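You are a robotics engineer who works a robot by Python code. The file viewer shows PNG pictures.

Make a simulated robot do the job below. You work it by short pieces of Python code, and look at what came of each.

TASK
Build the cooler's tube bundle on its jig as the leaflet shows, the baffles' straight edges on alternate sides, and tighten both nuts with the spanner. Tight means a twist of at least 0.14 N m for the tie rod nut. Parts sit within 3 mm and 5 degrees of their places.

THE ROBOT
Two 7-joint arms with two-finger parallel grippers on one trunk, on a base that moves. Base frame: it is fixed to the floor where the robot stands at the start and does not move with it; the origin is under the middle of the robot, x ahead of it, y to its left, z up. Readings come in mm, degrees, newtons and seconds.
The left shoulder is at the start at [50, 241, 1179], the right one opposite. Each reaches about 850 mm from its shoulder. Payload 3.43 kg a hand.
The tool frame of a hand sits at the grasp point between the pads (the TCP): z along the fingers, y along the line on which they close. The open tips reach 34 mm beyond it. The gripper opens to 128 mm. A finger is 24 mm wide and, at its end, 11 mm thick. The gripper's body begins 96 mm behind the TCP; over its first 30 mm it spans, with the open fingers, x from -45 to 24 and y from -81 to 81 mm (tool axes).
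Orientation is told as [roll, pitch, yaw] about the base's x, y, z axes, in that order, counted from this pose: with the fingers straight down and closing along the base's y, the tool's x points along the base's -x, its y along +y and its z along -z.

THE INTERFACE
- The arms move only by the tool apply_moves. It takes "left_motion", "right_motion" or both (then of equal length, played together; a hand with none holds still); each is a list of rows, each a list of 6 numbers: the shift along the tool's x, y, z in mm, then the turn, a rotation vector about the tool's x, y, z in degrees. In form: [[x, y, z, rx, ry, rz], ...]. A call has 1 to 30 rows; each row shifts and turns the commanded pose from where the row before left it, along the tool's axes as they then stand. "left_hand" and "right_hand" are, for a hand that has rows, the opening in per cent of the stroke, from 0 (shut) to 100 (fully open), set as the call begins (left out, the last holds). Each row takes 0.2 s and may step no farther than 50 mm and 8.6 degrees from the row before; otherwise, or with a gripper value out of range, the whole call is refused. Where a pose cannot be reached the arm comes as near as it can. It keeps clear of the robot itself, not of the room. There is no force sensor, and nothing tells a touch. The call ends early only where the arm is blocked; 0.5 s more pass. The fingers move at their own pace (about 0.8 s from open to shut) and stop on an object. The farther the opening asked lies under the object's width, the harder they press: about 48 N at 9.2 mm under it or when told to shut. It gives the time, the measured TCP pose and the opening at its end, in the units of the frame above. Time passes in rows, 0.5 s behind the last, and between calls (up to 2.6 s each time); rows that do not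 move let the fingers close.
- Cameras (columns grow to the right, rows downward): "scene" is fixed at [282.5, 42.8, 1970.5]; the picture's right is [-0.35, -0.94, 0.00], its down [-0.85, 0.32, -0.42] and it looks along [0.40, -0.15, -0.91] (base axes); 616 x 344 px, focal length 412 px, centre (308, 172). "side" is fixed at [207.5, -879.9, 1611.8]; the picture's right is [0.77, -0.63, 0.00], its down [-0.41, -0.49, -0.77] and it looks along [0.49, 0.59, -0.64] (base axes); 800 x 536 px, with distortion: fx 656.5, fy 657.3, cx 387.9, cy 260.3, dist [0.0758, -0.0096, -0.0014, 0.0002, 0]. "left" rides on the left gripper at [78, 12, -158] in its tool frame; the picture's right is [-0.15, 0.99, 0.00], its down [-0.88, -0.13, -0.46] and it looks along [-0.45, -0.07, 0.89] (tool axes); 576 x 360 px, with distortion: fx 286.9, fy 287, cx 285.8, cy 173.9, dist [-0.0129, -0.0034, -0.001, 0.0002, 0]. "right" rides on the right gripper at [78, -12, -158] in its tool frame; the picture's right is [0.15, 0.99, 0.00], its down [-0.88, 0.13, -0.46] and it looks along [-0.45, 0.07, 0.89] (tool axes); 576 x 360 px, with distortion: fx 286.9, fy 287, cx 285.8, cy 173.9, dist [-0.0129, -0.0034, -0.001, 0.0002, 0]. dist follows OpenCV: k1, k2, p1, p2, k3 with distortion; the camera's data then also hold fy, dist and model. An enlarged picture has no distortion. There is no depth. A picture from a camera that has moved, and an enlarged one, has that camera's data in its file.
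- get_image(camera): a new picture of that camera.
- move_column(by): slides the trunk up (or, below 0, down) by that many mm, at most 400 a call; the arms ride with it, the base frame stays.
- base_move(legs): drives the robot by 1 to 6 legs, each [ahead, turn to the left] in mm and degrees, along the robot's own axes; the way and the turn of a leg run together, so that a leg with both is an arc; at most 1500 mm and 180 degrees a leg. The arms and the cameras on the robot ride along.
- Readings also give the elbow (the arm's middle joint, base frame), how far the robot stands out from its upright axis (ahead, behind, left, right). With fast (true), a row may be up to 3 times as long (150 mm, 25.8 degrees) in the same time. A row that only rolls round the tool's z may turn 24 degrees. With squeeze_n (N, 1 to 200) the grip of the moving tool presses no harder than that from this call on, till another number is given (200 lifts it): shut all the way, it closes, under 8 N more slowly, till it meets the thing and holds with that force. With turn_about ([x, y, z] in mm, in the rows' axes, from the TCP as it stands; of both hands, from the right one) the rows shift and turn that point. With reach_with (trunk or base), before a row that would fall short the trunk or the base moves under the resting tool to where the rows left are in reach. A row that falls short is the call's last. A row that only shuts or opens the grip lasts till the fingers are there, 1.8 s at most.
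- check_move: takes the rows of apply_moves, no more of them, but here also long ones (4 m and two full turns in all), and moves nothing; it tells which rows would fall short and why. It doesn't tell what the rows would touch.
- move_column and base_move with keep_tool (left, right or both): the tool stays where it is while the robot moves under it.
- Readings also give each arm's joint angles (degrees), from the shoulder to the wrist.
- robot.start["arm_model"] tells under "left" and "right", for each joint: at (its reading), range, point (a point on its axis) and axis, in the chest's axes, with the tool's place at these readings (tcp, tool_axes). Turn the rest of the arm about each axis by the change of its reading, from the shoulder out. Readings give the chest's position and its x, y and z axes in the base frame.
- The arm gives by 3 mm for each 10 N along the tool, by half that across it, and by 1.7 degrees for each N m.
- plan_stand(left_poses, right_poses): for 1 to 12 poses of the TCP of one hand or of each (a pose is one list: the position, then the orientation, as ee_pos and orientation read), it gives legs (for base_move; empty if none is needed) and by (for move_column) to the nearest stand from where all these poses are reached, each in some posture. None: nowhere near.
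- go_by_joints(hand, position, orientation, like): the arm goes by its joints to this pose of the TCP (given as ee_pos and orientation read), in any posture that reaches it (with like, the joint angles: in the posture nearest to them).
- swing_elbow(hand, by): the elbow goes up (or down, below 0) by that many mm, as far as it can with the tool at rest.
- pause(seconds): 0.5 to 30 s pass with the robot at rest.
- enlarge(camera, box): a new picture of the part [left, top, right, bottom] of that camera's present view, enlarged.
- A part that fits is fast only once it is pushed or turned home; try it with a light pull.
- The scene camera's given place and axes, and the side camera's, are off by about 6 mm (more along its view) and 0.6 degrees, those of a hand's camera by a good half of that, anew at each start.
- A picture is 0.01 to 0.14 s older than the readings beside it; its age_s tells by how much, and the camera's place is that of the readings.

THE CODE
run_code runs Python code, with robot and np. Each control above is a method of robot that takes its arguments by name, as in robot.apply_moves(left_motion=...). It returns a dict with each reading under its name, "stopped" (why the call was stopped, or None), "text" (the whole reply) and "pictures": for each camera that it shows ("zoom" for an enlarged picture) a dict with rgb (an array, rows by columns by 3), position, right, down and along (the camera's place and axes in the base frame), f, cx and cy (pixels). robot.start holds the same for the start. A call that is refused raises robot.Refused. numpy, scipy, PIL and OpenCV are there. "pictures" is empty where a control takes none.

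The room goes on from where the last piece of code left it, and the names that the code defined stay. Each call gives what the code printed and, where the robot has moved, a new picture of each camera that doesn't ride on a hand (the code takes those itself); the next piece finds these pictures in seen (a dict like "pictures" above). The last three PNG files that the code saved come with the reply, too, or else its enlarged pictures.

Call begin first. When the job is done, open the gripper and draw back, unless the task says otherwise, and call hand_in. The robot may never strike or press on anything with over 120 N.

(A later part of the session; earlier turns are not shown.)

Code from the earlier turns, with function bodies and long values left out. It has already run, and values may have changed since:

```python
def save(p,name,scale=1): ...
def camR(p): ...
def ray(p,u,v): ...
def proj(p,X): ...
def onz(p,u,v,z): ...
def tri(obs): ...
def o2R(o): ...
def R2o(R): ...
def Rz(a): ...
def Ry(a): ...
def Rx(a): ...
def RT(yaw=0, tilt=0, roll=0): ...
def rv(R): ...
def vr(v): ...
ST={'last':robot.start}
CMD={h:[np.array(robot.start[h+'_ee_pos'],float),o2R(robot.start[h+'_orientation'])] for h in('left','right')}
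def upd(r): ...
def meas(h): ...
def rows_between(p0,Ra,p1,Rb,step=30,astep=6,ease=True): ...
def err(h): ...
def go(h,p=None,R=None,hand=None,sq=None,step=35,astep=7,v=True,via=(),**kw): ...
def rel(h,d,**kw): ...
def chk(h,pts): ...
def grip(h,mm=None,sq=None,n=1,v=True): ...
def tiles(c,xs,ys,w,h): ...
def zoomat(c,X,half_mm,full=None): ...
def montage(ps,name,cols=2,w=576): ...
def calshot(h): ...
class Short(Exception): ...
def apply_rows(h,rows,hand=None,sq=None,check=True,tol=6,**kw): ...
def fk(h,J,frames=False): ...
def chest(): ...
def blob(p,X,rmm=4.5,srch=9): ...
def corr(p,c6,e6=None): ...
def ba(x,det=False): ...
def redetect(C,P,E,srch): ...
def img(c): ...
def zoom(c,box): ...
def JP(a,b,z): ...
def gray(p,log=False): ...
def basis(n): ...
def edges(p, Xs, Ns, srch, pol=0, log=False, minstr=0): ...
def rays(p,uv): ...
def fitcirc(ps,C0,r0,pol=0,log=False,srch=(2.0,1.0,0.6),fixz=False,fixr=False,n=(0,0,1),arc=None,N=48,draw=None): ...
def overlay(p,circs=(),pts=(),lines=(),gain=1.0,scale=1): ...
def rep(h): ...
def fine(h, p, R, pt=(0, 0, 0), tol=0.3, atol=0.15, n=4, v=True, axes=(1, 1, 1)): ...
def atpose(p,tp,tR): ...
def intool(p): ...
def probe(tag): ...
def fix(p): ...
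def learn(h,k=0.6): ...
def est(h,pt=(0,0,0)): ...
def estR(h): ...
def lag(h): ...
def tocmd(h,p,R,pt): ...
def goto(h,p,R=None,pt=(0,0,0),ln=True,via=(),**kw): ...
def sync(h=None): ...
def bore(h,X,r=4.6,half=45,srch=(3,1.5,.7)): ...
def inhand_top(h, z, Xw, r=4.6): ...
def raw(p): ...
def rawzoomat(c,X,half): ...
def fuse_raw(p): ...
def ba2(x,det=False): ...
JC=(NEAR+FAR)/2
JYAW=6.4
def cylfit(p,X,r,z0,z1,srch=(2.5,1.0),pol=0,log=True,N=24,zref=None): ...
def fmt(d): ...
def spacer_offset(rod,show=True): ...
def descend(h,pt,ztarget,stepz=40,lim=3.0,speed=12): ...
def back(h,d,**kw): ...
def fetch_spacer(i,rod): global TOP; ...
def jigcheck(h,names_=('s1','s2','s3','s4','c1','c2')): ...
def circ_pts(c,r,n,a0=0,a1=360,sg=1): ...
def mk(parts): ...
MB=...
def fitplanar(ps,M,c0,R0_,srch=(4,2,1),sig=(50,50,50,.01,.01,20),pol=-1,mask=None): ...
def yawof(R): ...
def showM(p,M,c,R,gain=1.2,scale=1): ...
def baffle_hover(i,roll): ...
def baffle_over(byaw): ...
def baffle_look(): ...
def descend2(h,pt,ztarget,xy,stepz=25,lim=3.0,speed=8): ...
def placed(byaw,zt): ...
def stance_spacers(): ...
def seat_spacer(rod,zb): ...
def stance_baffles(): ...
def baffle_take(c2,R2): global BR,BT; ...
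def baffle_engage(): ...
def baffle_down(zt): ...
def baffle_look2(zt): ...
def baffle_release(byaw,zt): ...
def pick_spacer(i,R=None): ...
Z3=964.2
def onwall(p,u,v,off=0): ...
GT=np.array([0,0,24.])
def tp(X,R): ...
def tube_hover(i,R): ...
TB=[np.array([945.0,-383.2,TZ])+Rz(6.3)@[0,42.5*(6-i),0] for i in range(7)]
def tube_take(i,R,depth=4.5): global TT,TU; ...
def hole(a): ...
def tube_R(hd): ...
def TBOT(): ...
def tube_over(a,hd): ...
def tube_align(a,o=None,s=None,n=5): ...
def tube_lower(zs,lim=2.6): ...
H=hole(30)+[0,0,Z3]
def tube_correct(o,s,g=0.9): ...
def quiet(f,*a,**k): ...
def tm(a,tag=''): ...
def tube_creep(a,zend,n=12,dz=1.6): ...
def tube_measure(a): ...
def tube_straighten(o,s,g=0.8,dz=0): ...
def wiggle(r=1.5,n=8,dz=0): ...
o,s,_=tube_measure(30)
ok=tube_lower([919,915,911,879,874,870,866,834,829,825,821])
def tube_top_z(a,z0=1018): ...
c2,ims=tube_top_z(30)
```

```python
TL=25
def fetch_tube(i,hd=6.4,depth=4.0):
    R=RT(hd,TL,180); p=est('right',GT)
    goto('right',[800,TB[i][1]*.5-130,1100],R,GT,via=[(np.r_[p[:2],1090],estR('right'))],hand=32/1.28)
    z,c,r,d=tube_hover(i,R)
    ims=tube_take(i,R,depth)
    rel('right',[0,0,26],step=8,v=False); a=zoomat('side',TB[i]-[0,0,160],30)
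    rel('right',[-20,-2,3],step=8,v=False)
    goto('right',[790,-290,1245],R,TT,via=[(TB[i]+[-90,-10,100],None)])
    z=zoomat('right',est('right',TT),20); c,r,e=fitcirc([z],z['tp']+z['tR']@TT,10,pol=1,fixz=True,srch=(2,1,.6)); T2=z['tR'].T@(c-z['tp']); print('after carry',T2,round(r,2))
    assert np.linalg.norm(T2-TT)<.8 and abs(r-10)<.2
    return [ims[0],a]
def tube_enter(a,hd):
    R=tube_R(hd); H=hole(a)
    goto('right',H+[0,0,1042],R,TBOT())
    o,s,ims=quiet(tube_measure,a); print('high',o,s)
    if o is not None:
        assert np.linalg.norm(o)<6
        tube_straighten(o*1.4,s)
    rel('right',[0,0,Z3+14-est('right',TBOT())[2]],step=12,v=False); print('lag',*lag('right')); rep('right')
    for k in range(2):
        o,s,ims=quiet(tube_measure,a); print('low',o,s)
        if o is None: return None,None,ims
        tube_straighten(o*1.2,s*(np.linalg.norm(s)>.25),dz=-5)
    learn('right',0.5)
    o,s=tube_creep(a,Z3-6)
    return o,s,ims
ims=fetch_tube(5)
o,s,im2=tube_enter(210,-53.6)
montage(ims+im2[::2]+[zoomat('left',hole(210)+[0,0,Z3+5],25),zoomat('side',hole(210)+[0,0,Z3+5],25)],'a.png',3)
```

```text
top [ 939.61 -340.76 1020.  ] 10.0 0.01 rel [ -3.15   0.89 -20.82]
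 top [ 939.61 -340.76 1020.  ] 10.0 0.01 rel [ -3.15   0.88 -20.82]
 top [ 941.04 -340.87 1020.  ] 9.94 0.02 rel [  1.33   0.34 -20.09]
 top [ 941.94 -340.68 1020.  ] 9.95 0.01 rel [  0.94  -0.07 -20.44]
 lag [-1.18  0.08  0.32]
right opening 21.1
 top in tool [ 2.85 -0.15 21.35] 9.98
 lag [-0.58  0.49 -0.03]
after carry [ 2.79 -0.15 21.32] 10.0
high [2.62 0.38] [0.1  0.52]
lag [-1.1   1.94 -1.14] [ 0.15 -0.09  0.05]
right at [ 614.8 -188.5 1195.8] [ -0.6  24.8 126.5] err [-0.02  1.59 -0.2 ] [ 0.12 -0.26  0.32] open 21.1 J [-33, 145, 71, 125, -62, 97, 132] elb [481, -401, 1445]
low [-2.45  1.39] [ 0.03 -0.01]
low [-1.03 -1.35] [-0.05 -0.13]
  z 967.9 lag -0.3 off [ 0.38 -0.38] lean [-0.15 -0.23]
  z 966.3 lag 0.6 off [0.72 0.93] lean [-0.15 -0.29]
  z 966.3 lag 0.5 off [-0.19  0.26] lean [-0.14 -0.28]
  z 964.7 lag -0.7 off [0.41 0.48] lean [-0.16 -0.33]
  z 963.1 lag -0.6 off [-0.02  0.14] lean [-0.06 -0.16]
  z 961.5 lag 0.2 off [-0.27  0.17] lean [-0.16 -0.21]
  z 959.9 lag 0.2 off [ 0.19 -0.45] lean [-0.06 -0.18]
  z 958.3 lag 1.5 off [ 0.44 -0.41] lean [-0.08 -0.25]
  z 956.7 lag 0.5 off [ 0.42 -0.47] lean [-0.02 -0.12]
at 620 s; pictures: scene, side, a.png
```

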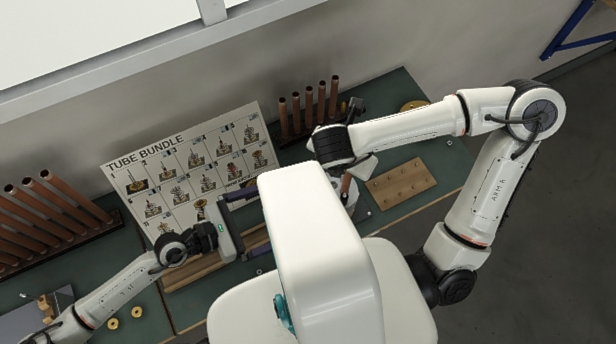

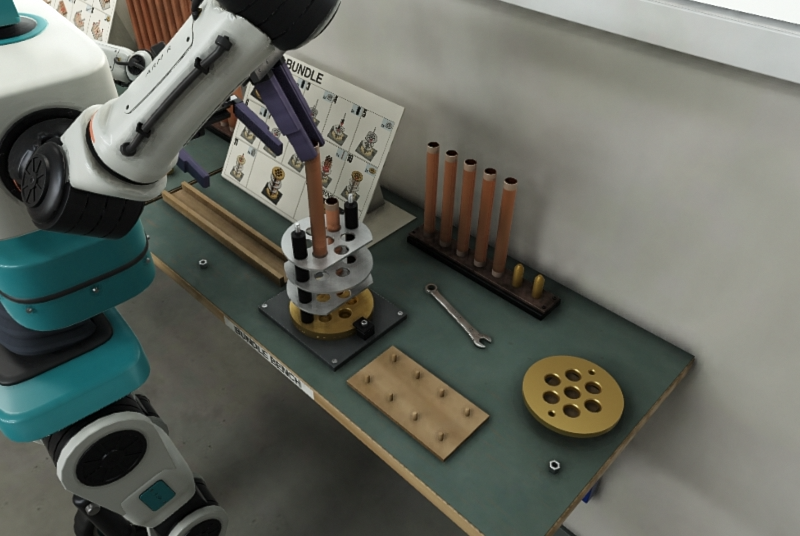

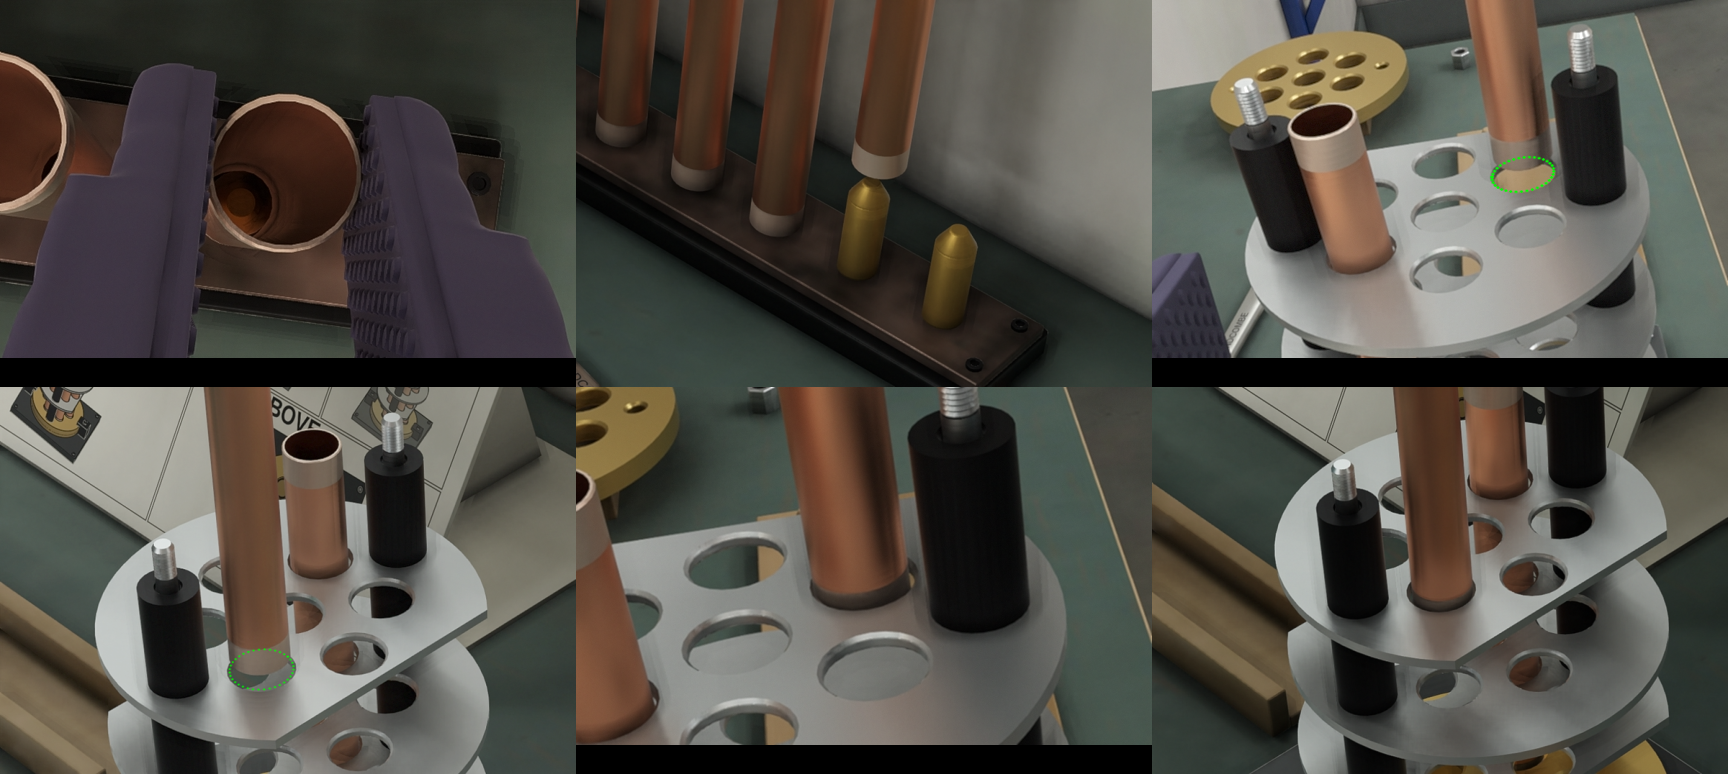

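```python
def tube_through(a,o,s,zlast=824):
    tube_straighten(o,s,dz=922.5-est('right',TBOT())[2]); o,s,_=quiet(tube_measure,a); print('at baffle 2',o,s)
    if o is not None and np.linalg.norm(o)<2.5: tube_straighten(o,s*(np.linalg.norm(s)>.15),g=.6,dz=-1)
    learn('right')
    return tube_lower([918,914,910,879,874,870,866,834,829,zlast])
def tube_seat(a):
    l0=lag('right')[0][2]
    for zt in (820,817.5,816):
        rel('right',[0,0,zt-est('right',TBOT())[2]],v=False); l=lag('right')[0]; print(zt,l)
        if l[2]>2.8: break
    zr=zoomat('right',est('right',TT),35)
    grip('right',25.5); rel('right',[0,0,30],step=8,v=False); learn('right')
    c2,ims=tube_top_z(a); return [zr,ims[1]]
ok=tube_through(210,o,s); assert ok
ims=[zoomat('side',hole(210)+[0,0,1015],30),zoomat('left',hole(210)+[0,0,1015],30)]
ims+=tube_seat(210)
montage(ims,'a.png',2)
```

```text
at baffle 2 [-0.29  0.1 ] [-0.13 -0.14]
[(918, 1.1), (914, 0.7), (910, 1.2), (879, 0.1), (874, 0.4), (870, 0.2), (866, 2.1), (834, -0.4), (829, -0.8), (824, 0.2)] last lag [-0.79  0.84  0.17] [ 0.01 -0.07 -0.04]
820 [ 0.3   0.71 -1.18]
817.5 [-0.64  0.58  0.33]
816 [-0.67  1.5   1.68]
right opening 25.6
tube top [  -0.59   -0.79 1017.83] 0.07
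at 638 s; pictures: scene, side, a.png
```

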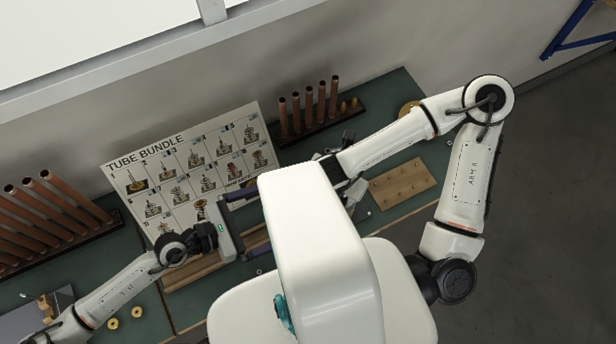

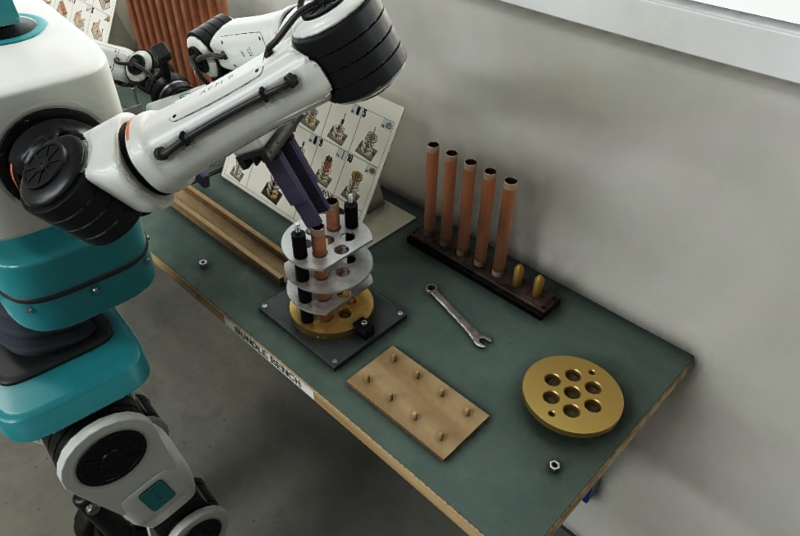

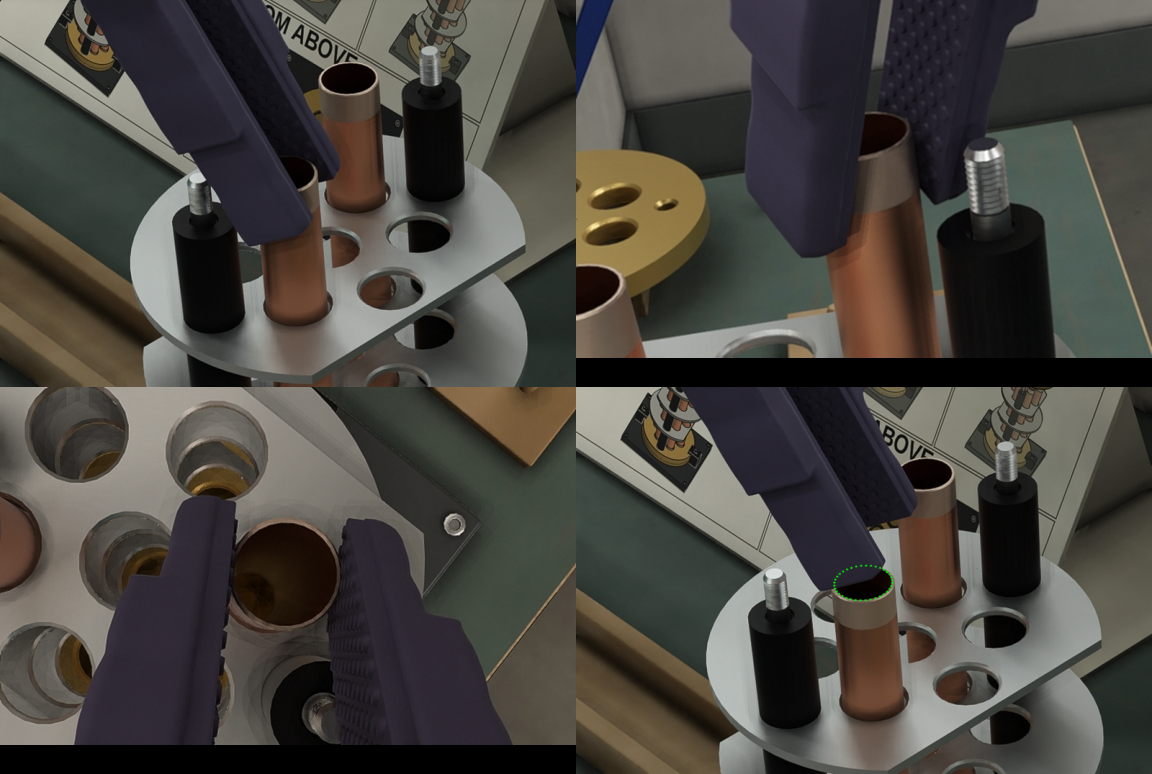

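```python
ims=fetch_tube(4)
o,s,im2=tube_enter(150,66.4)
assert o is not None
ok=tube_through(150,o,s); assert ok
ims+=[zoomat('side',hole(150)+[0,0,1015],30),zoomat('left',hole(150)+[0,0,1015],30)]
ims+=tube_seat(150)
montage(ims,'a.png',3)
```

```text
top [ 934.94 -298.95 1020.  ] 9.99 0.02 rel [  0.05  -0.89 -21.47]
 top [ 934.95 -298.95 1020.  ] 9.99 0.02 rel [  0.06  -0.89 -21.47]
 lag [ 0.79 -0.08 -1.28]
right opening 20.9
 top in tool [ 1.96 -0.22 18.43] 9.96
 lag [ 0.52 -1.07 -1.35]
after carry [ 1.91 -0.15 18.4 ] 9.96
high None None
lag [ 0.21  0.76 -0.67] [-0.08 -0.09 -0.08]
right at [ 616.5 -173.6 1193.1] [   0.1   24.8 -113.7] err [ 1.52 -1.86 -0.19] [-0.15  0.03  0.14] open 20.9 J [-36, 115, 70, 127, -53, 76, -5] elb [422, -515, 1338]
low None None
Traceback (most recent call last):
  File "code73", line 4, in <module>
    assert o is not None
           ^^^^^^^^^^^^^
AssertionError
at 661 s; pictures: scene, side, 2369_zoom.png, 2371_zoom.png, 2373_zoom.png
```

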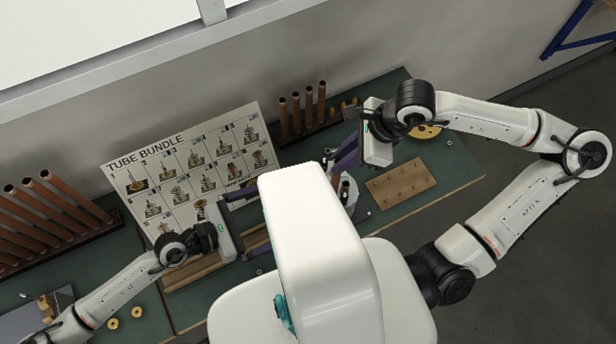

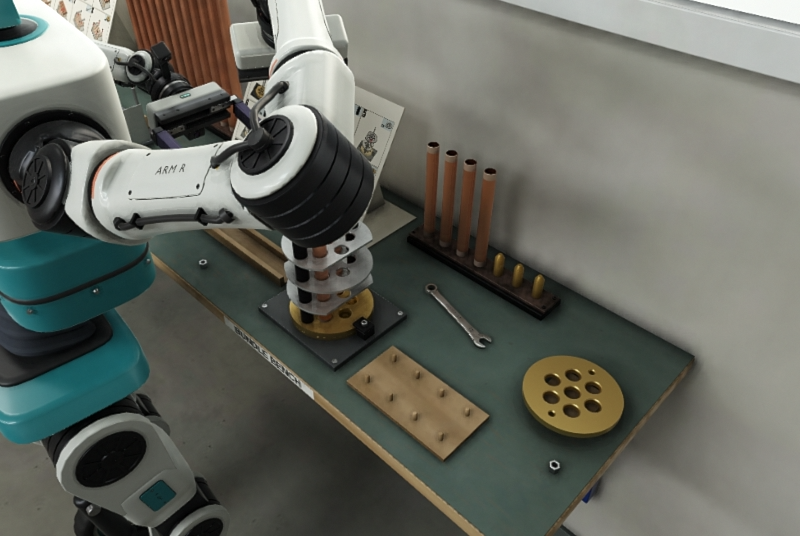

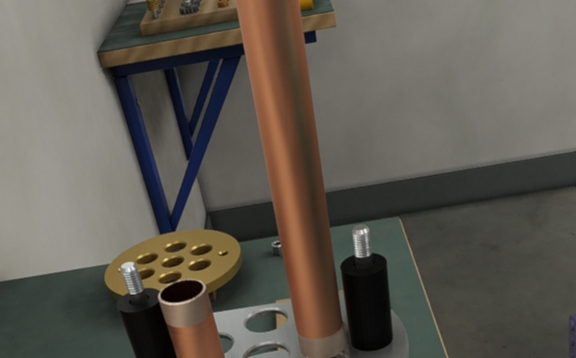

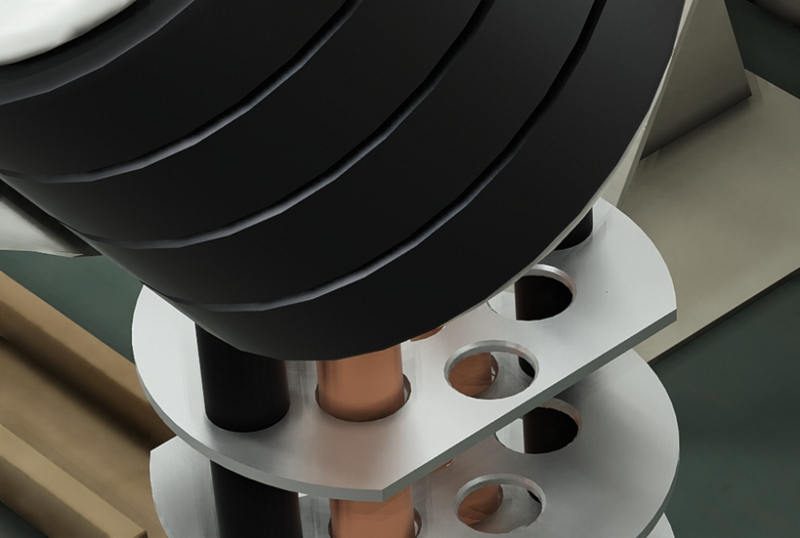

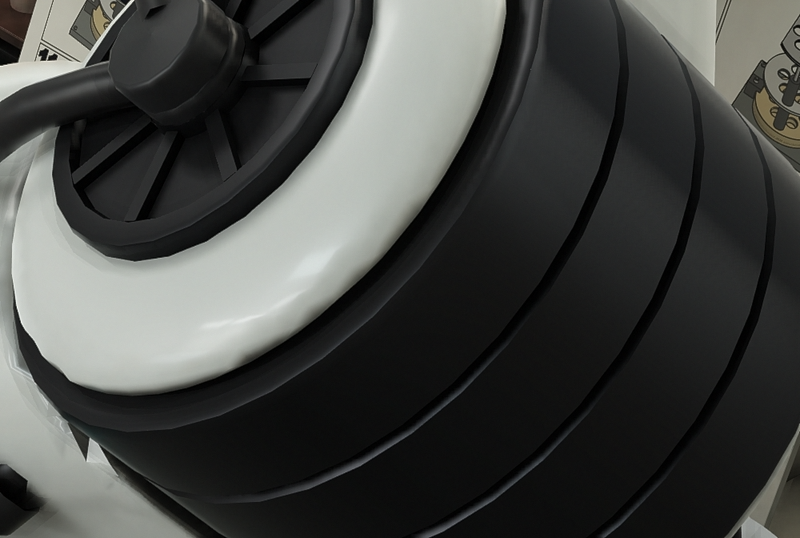

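```python
def elbow(h,by):
    r=robot.swing_elbow(hand=h,by=by); upd(r); print('elbow',ST[h+'_elbow'],r['stopped'],lag(h)); learn(h,0.8)
elbow('right',110); rep('right')
o,s,im2=tube_measure(150)
montage(im2,'a.png',2)
```

```text
elbow [353.8, -459.7, 1443.2] None (array([ 0.12,  1.03, -0.52]), array([-0.  , -0.16, -0.15]))
right at [ 616.5 -173.3 1193.2] [   0.1   24.9 -113.8] err [ 1.52 -1.56 -0.09] [-0.06 -0.01  0.04] open 20.9 J [-1, 133, 26, 127, -32, 57, -26] elb [354, -460, 1443]
   left baffle [ 2.05 -2.08] (0.4, 130) {'u': [-0.99, -0.13], 'off': 0.11, 'slope': 0.1, 'r': 11.11, 'res': 0.06}
   side baffle [0.73 0.79] (0.37, 123) {'u': [0.87, -0.5], 'off': -0.53, 'slope': -0.02, 'r': 10.89, 'res': 0.02}
  bottom offset [-0.2   0.71] lean [-0.09 -0.11] | est [-0.   -0.44]
at 663 s; pictures: scene, side, a.png
```

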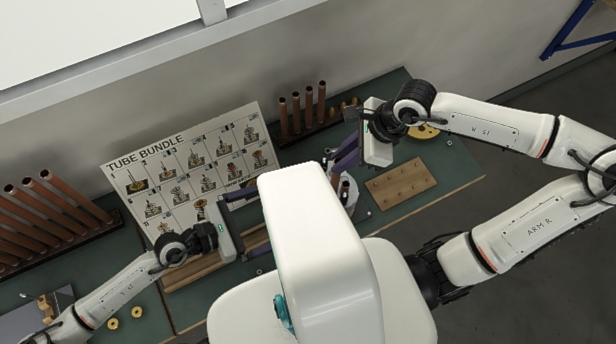

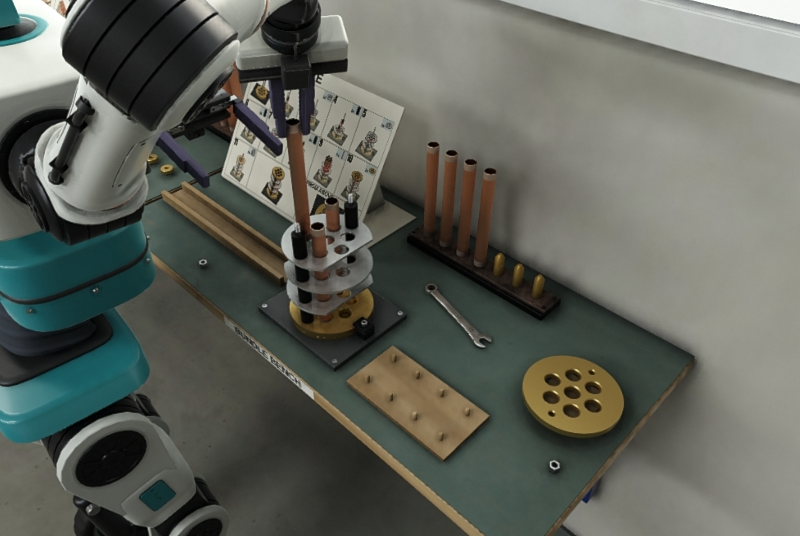

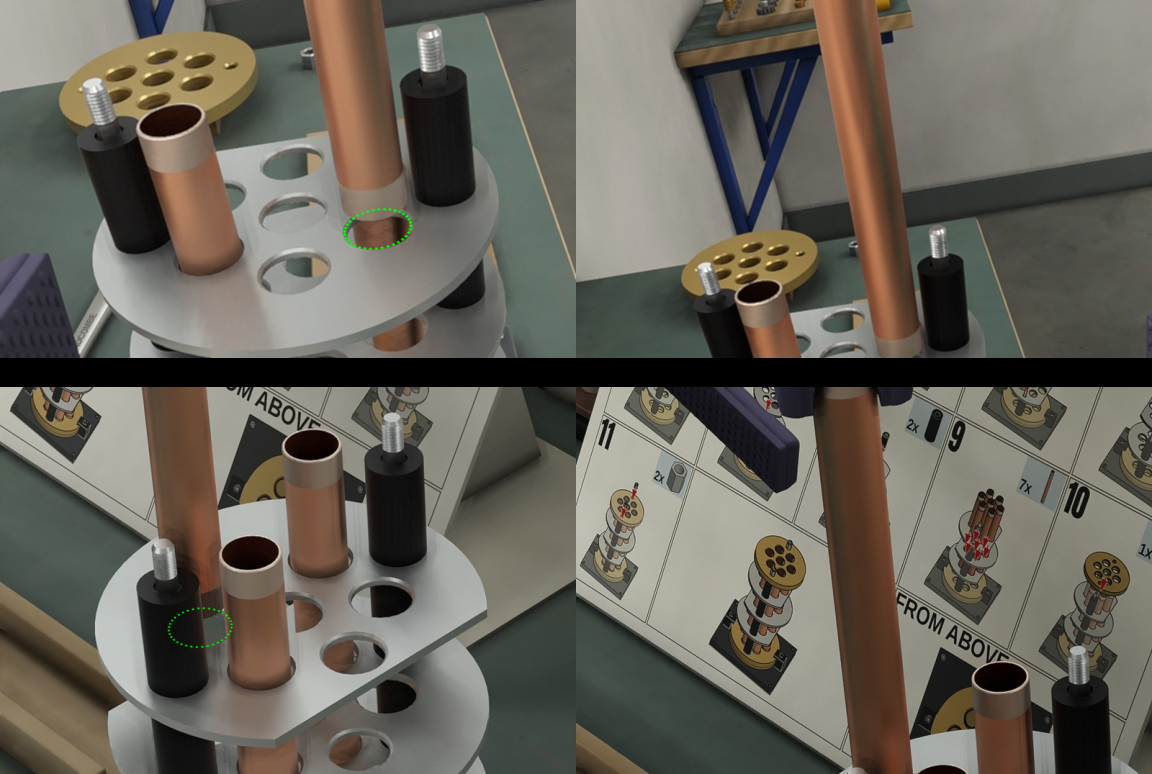

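```python
def tube_finish(a):
    for k in range(2):
        o,s,ims=quiet(tube_measure,a); print('low',o,s); assert o is not None
        tube_straighten(o*1.2,s*(np.linalg.norm(s)>.25),dz=-5)
    learn('right',0.5)
    o,s=tube_creep(a,Z3-6); assert o is not None
    ok=tube_through(a,o,s); assert ok
    return [zoomat('side',hole(a)+[0,0,1015],30),zoomat('left',hole(a)+[0,0,1015],30)]
ims=tube_finish(150)
ims+=tube_seat(150)
montage(ims,'a.png',2)
```

```text
low [-0.22  0.61] [-0.08 -0.1 ]
low [ 0.99 -0.12] [0.02 0.19]
  z 967.3 lag -0.5 off [0.65 0.51] lean [-0.02  0.19]
  z 965.7 lag 0.7 off [-0.66 -0.37] lean [-0.02  0.11]
  z 964.1 lag 0.6 off [-0.38  0.81] lean [0.02 0.15]
  z 962.5 lag 0.7 off [-0.48  0.39] lean [0.01 0.2 ]
  z 960.9 lag 0.8 off [-0.02 -0.36] lean [0.04 0.19]
  z 959.3 lag -0.2 off [ 0.45 -0.46] lean [-0.01  0.16]
  z 957.7 lag 1.2 off [-0.01 -0.01] lean [-0.08  0.13]
at baffle 2 [ 0.06 -0.38] [-0.07  0.04]
[(918, -1.1), (914, -0.2), (910, -0.2), (879, 0.7), (874, -0.9), (870, -0.5), (866, 0.9), (834, -1.9), (829, -0.5), (824, 0.6)] last lag [ 0.12 -0.27  0.64] [ 0.07 -0.02 -0.05]
820 [0.43 0.59 0.49]
817.5 [ 0.03 -1.19  0.3 ]
816 [0.5  0.52 2.11]
right opening 25.4
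tube top [  -0.43   -0.69 1017.49] 0.07
at 685 s; pictures: scene, side, a.png
```

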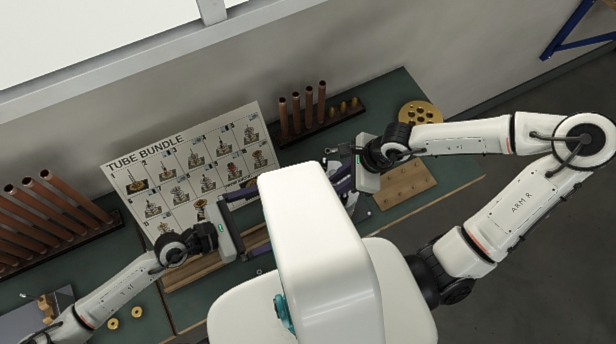

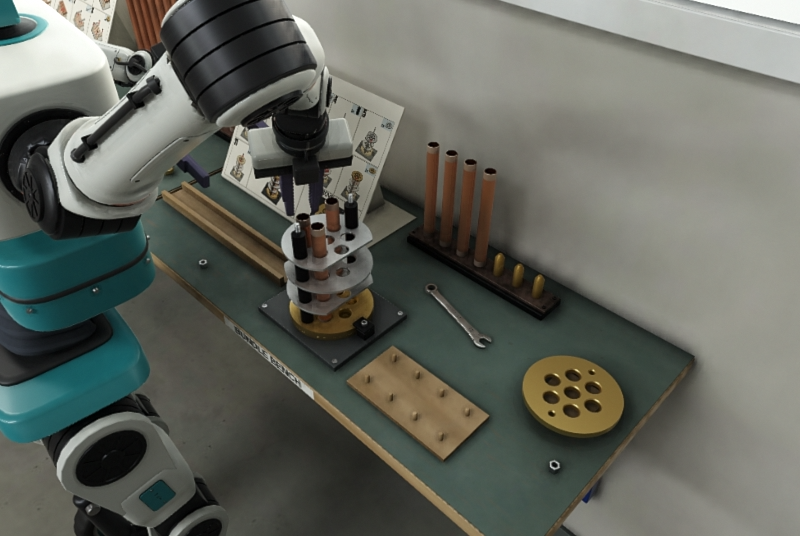

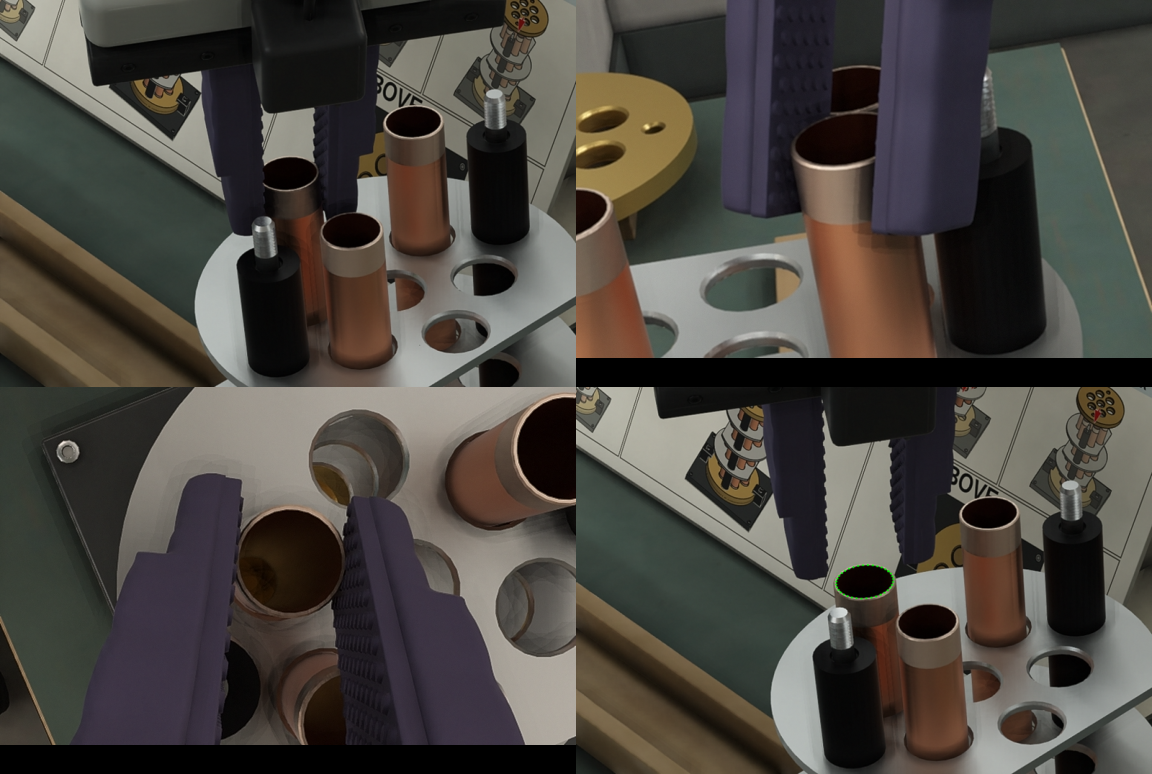

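```python
def tube_approach(a,hd):
    R=tube_R(hd); H=hole(a)
    goto('right',H+[0,0,1042],R,TBOT())
    o,s,ims=quiet(tube_measure,a)
    if o is None:
        elbow('right',max(30,1470-ST['right_elbow'][2])); o,s,ims=quiet(tube_measure,a)
    print('high',o,s); assert o is not None and np.linalg.norm(o)<6
    tube_straighten(o*1.4,s)
    rel('right',[0,0,Z3+14-est('right',TBOT())[2]],step=12,v=False); print('lag',*lag('right')); rep('right')
ims=fetch_tube(3)[:1]
tube_approach(330,66.4)
ims+=tube_finish(330)
ims+=tube_seat(330)
montage(ims,'a.png',3)
```

```text
top [ 931.28 -257.46 1020.  ] 10.02 0.02 rel [  1.14  -1.55 -21.6 ]
 top [ 931.28 -257.46 1020.  ] 10.02 0.02 rel [  1.14  -1.55 -21.6 ]
 top [ 932.05 -256.96 1020.  ] 9.95 0.02 rel [  1.3   -0.77 -20.62]
 top [ 932.36 -257.3  1020.  ] 9.92 0.02 rel [  0.15   1.1  -19.73]
 lag [-1.44  1.54 -1.47]
right opening 21.0
 top in tool [ 1.81 -0.25 20.12] 9.93
 lag [-1.43 -0.51  0.98]
after carry [ 1.78 -0.22 20.11] 9.94
elbow [372.4, -436.0, 1461.5] None (array([-0.21, -1.46,  0.04]), array([-0.06, -0.4 , -0.15]))
high None None
Traceback (most recent call last):
  File "code76", line 12, in <module>
    tube_approach(330,66.4)
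    ~~~~~~~~~~~~~^^^^^^^^^^
  File "code76", line 8, in tube_approach
    print('high',o,s); assert o is not None and np.linalg.norm(o)<6
                              ^^^^^^^^^^^^^^^^^^^^^^^^^^^^^^^^^^^^^
AssertionError
at 709 s; pictures: scene, side, 2620_zoom.png, 2622_zoom.png, 2624_zoom.png
```

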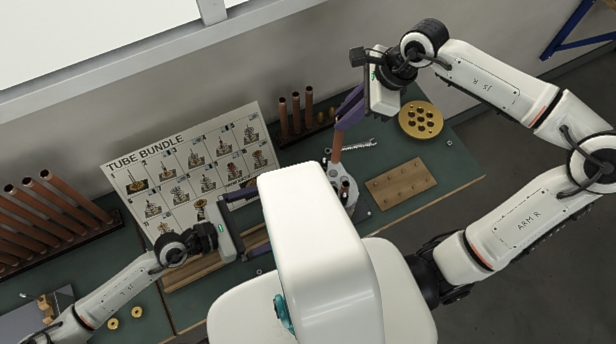

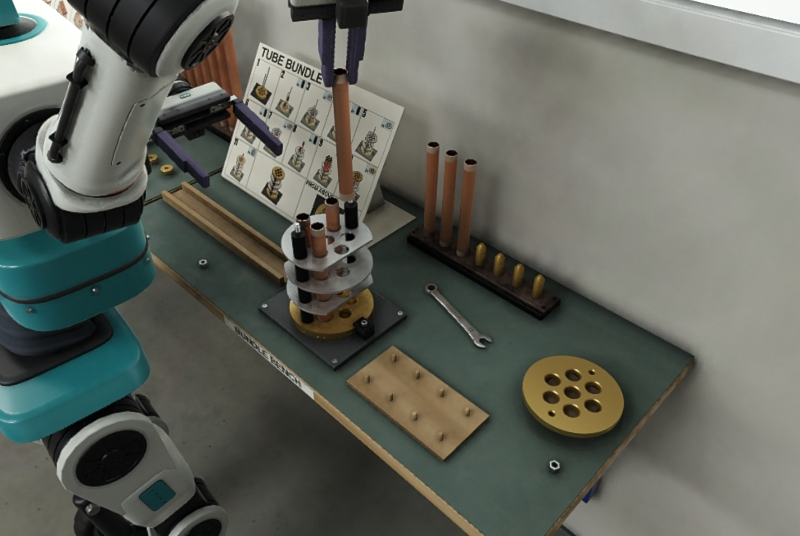

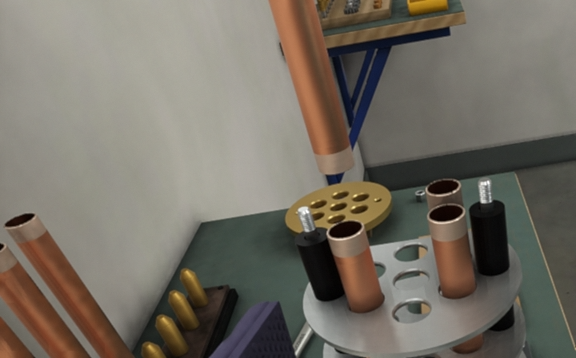

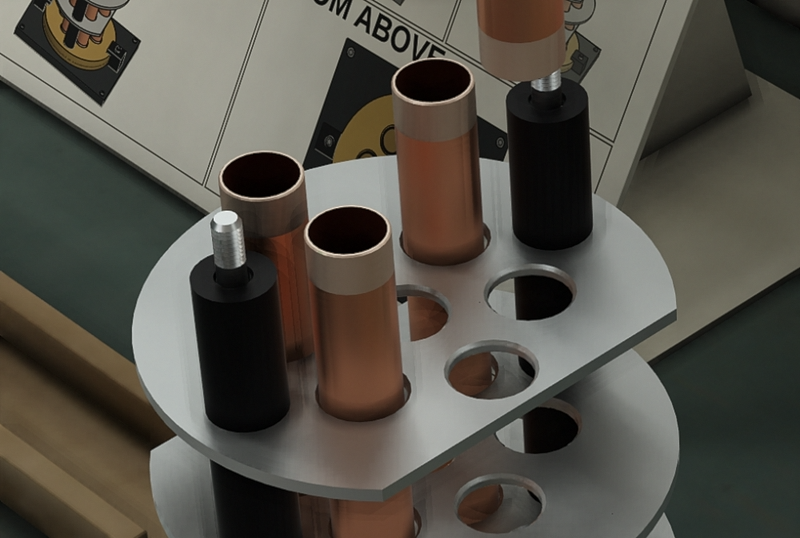

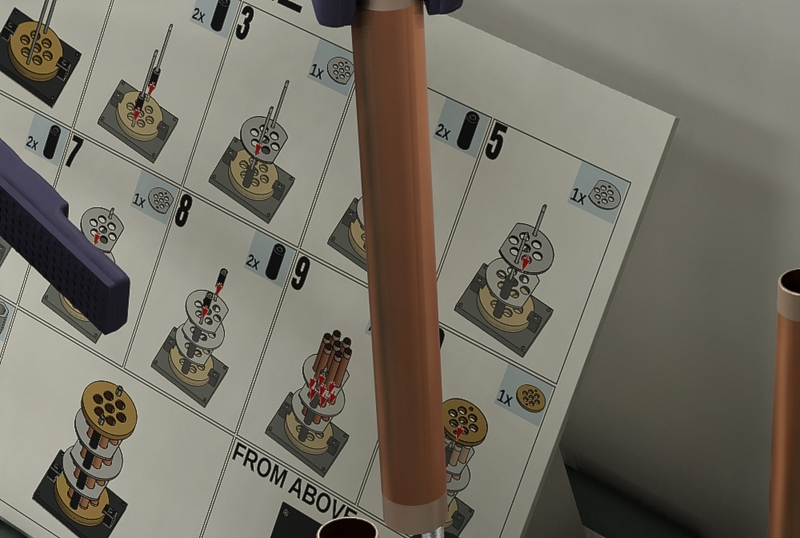

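```python
o,s,im2=tube_measure(330)
goto('left',[595,0,1075],RT(-83,84,180))
o,s,im2=tube_measure(330)
montage(im2[:2],'a.png',2)
```

```text
left baffle [ 1.89 -1.75] (0.41, 122) {'u': [-0.95, -0.3], 'off': -0.22, 'slope': 0.42, 'r': 11.85, 'res': 0.05}
   side baffle [0.97 0.78] (0.34, 126) {'u': [0.82, -0.57], 'off': 1.1, 'slope': -0.43, 'r': 10.92, 'res': 0.04}
   left baffle [ 1.48 -2.15] (0.4, 125) {'u': [-0.95, -0.31], 'off': -0.61, 'slope': 0.43, 'r': 11.05, 'res': 0.05}
   side baffle [0.92 0.83] (0.33, 124) {'u': [0.82, -0.57], 'off': 1.56, 'slope': -0.43, 'r': 10.92, 'res': 0.03}
  bottom offset [ 1.05 -1.24] lean [-0.48  0.07] | est [ 0.16 -1.68]
at 710 s; pictures: scene, side, a.png
```

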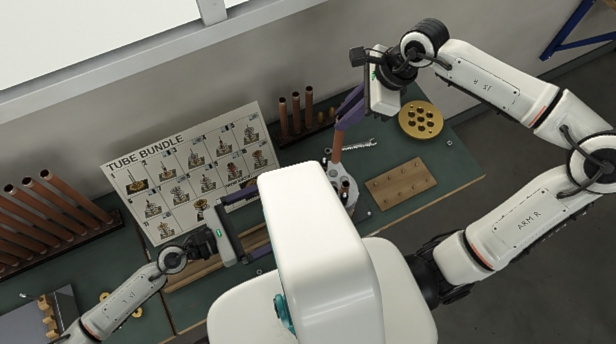

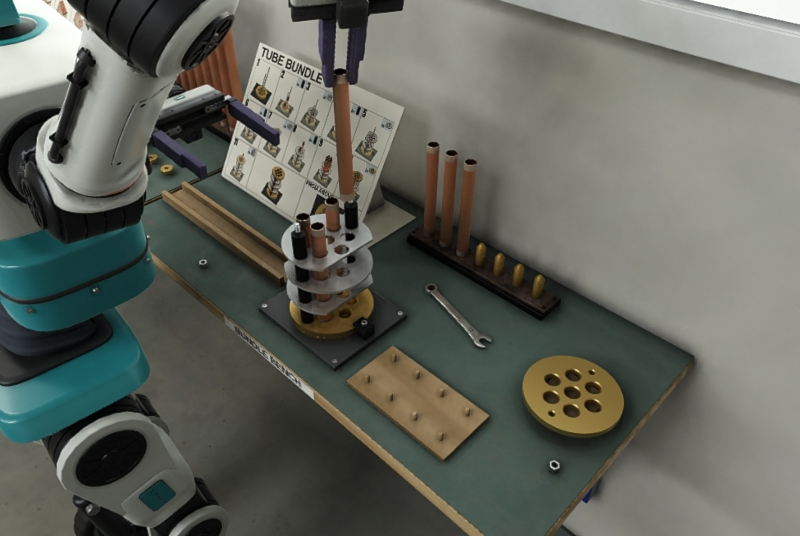

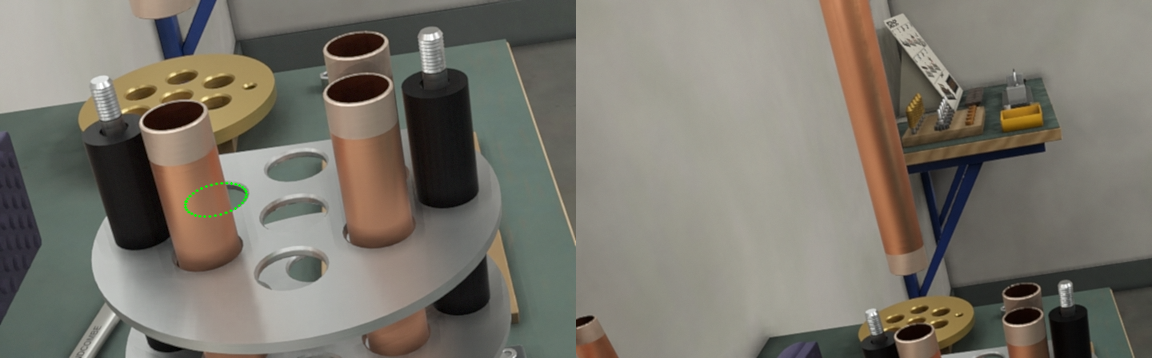

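```python
tube_straighten(o*1.4,s)
rel('right',[0,0,Z3+14-est('right',TBOT())[2]],step=12,v=False); print('lag',*lag('right')); rep('right')
ims=tube_finish(330)
ims+=tube_seat(330)
montage(ims,'a.png',2)
```

```text
lag [ 0.73  2.36 -0.92] [0.11 0.06 0.07]
right at [ 679.3 -198.7 1194.6] [  -0.3   25.2 -113.7] err [ 1.96  1.68 -0.76] [ 0.08 -0.06 -0.11] open 21.0 J [-12, 134, 27, 114, -32, 60, -35] elb [392, -455, 1441]
low [0.51 1.88] [ 0.   -0.07]
low [-0.04  0.72] [ 0.06 -0.01]
  z 967.8 lag -0.4 off [-0.13  0.04] lean [ 0.02 -0.07]
  z 966.2 lag 1.2 off [0.1  0.21] lean [ 0.03 -0.01]
  z 964.6 lag -0.5 off [-0.16 -0.8 ] lean [ 0.03 -0.07]
  z 963.0 lag -0.6 off [-0.64 -0.39] lean [ 0.05 -0.02]
  z 961.4 lag -0.5 off [ 0.35 -0.34] lean [ 0.01 -0.1 ]
  z 959.8 lag -0.8 off [ 0.57 -0.3 ] lean [ 0.03 -0.05]
  z 958.2 lag 1.1 off [-0.38 -0.22] lean [ 0.01 -0.04]
at baffle 2 [-0.03  0.23] [0. 0.]
[(918, -0.8), (914, 0.8), (910, 0.7), (879, 0.1), (874, -1.5), (870, -0.2), (866, 0.4), (834, 0.9), (829, -0.1), (824, -0.0)] last lag [-0.01  0.99 -0.  ] [ 0.05 -0.01  0.11]
820 [-0.32  0.19  0.84]
817.5 [ 0.76 -0.23  0.8 ]
816 [-0.85  0.02  2.32]
right opening 25.8
tube top [  -0.34    0.6  1018.3 ] 0.13
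at 733 s; pictures: scene, side, a.png
```

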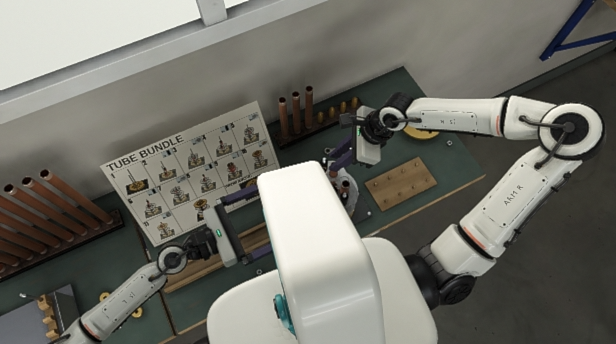

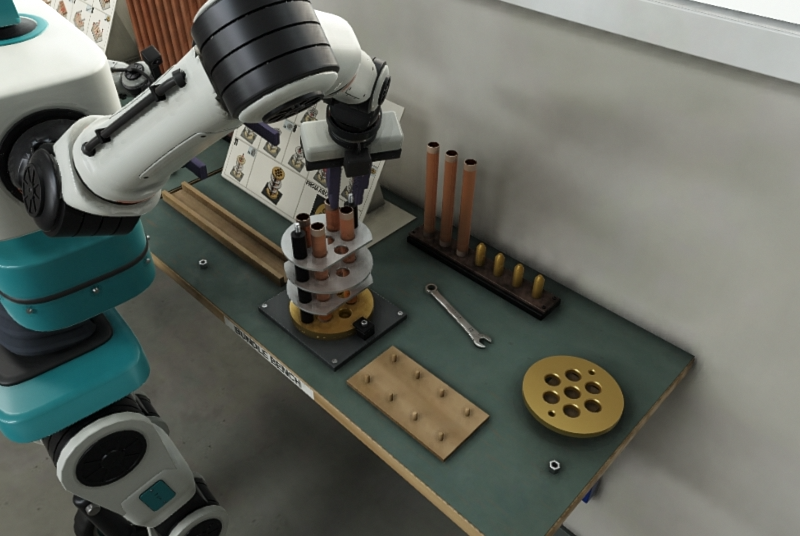

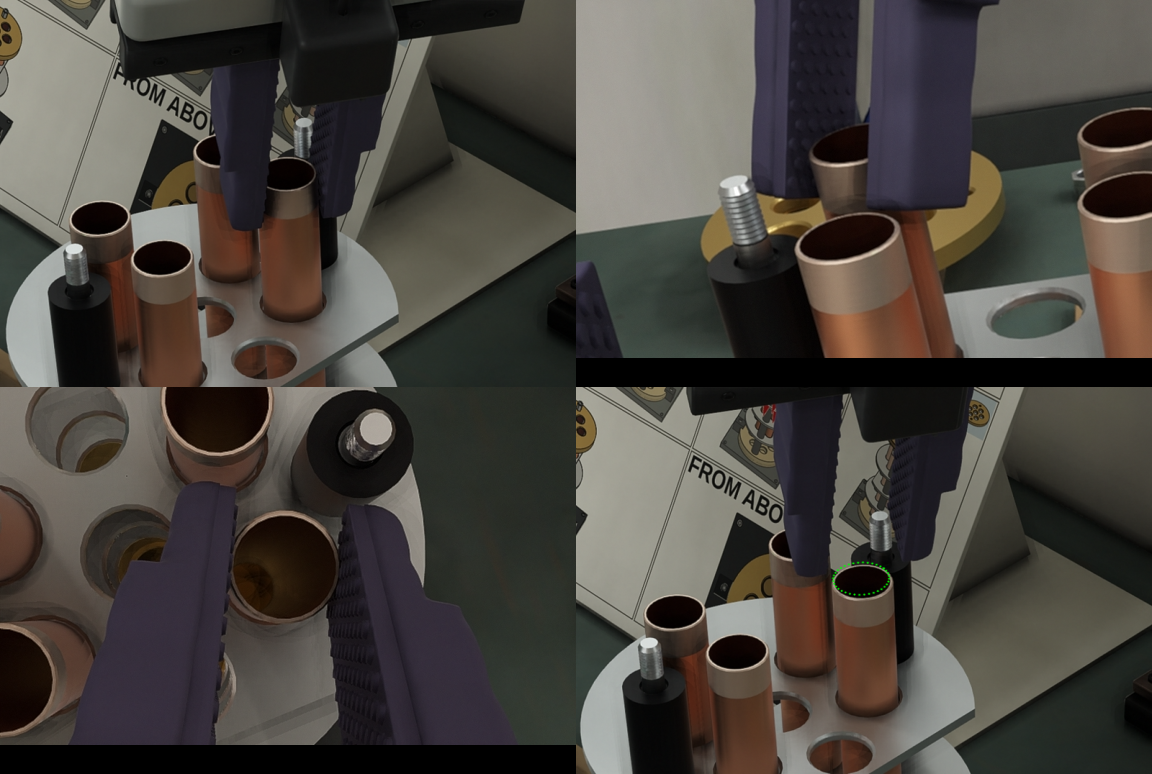

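```python
goto('right',[760,-250,1100],RT(20,TL,180),GT,via=[(np.r_[est('right',GT)[:2],1090],estR('right'))]); rep('right')
for i in (2,1,0):
    for hd in (6.4,20):
        R=RT(hd,TL,180); print(i,hd,end=' '); chk('right',[tp(TB[i]+[-15,0,45],R),tp(TB[i]+[0,0,-5],R),tp(TB[i]+[0,0,58],R)])
```

```text
right at [ 751.3 -254.5 1121.5] [  -0.2   25.  -159.7] err [ 2.13 -0.25 -0.47] [ 0.23 -0.13  0.15] open 25.8 J [-20, 135, 23, 118, -63, 46, 24] elb [425, -454, 1432]
2 6.4 every row is in reach
2 20 every row is in reach
1 6.4 right hand would fall short: row 1, 2, 3 (row 1: joint 1, 2 at its end (1 is at the shoulder); short by 4.0 mm and 0.0 degrees; another posture of the arm reaches the last pose; with reach_with the robot looks for a place from which the rows are in reach)
1 20 right hand would fall short: row 2, 3 (row 2: joint 1, 2 at its end (1 is at the shoulder); short by 22.0 mm and 0.0 degrees; another posture of the arm reaches the last pose; with reach_with the robot looks for a place from which the rows are in reach)
0 6.4 right hand would fall short: row 1, 2, 3 (row 1: joint 1, 2 at its end (1 is at the shoulder); short by 30.0 mm and 2.0 degrees; another posture of the arm reaches the last pose; with reach_with the robot looks for a place from which the rows are in reach)
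0 20 right hand would fall short: row 1, 2, 3 (row 1: joint 1, 2 at its end (1 is at the shoulder); short by 17.0 mm and 0.0 degrees; another posture of the arm reaches the last pose; with reach_with the robot looks for a place from which the rows are in reach)
at 736 s; pictures: scene, side
```

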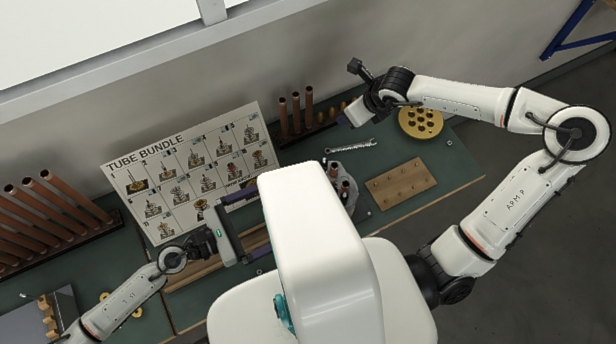

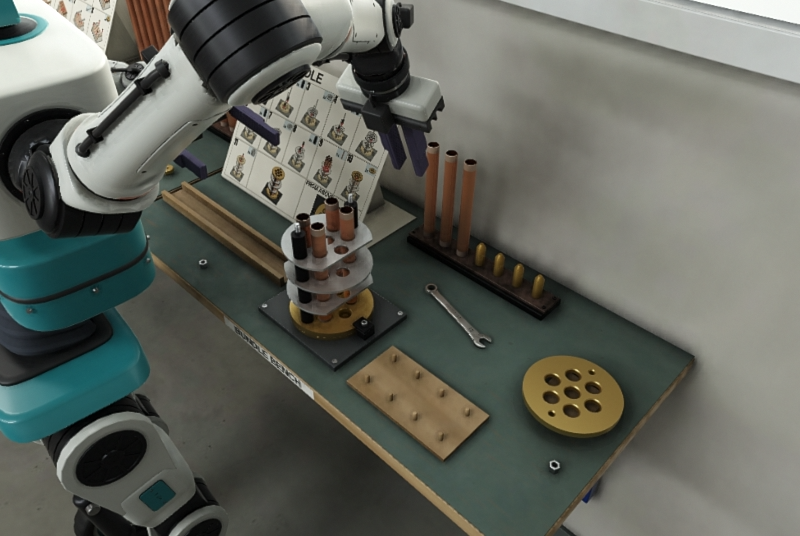

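```python
goto('right',[740,-320,1130],RT(10,TL,180),GT)
r=robot.base_move(legs=[[0,12]]); upd(r); print(r['stopped'],ST['robot x, y, heading']); sync()
goto('left',[595,0,1075],RT(-83,84,180)); rep('left')
for i in (2,1,0):
    R=RT(6.4,TL,180); print(i,end=' '); chk('right',[tp(TB[i]+[-15,0,45],R),tp(TB[i]+[0,0,-5],R),tp(TB[i]+[0,0,58],R)])
ims=fetch_tube(2)[:1]
tube_approach(90,6.4)
ims+=tube_finish(90)
print(TT); montage(ims+[zoomat('right',est('right',TT),35)],'a.png',2)
```

```text
None [277.9, -0.2, 12.6]
left at [ 596.3    0.4 1075.4] [-0.9 84.2 96.1] err [1.3 0.4 0.4] [-0.19 -0.11 -0.  ] open 128.0 J [45, 44, -67, 124, -61, 28, -59] elb [398, 482, 1066]
2 every row is in reach
1 every row is in reach
0 every row is in reach
top [ 926.24 -214.54 1020.  ] 9.98 0.02 rel [ -0.78  -0.67 -19.87]
 top [ 926.24 -214.54 1020.  ] 9.98 0.02 rel [ -0.78  -0.67 -19.87]
 lag [-0.76  0.31  1.5 ]
right opening 21.0
 top in tool [ 2.09 -0.22 22.31] 9.96
 lag [-0.69  0.41  1.  ]
after carry [ 2.06 -0.2  22.3 ] 9.98
high [-1.24  1.44] [0.08 0.57]
lag [ 0.8  -1.02 -1.83] [-0.03 -0.03 -0.1 ]
right at [ 636.4 -148.  1195.6] [  -0.3   25.4 -173.8] err [-0.18  0.71 -1.78] [-0.03  0.11  0.06] open 20.8 J [3, 133, 39, 139, -57, 69, 71] elb [425, -437, 1446]
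low [ 0.86 -1.56] [-0.04  0.14]
low None None
Traceback (most recent call last):
  File "code80", line 9, in <module>
    ims+=tube_finish(90)
         ~~~~~~~~~~~^^^^
  File "code75", line 4, in tube_finish
    o,s,ims=quiet(tube_measure,a); print('low',o,s); assert o is not None
                                                            ^^^^^^^^^^^^^
AssertionError
at 763 s; pictures: scene, side, 2910_zoom.png, 2912_zoom.png, 2914_zoom.png
```

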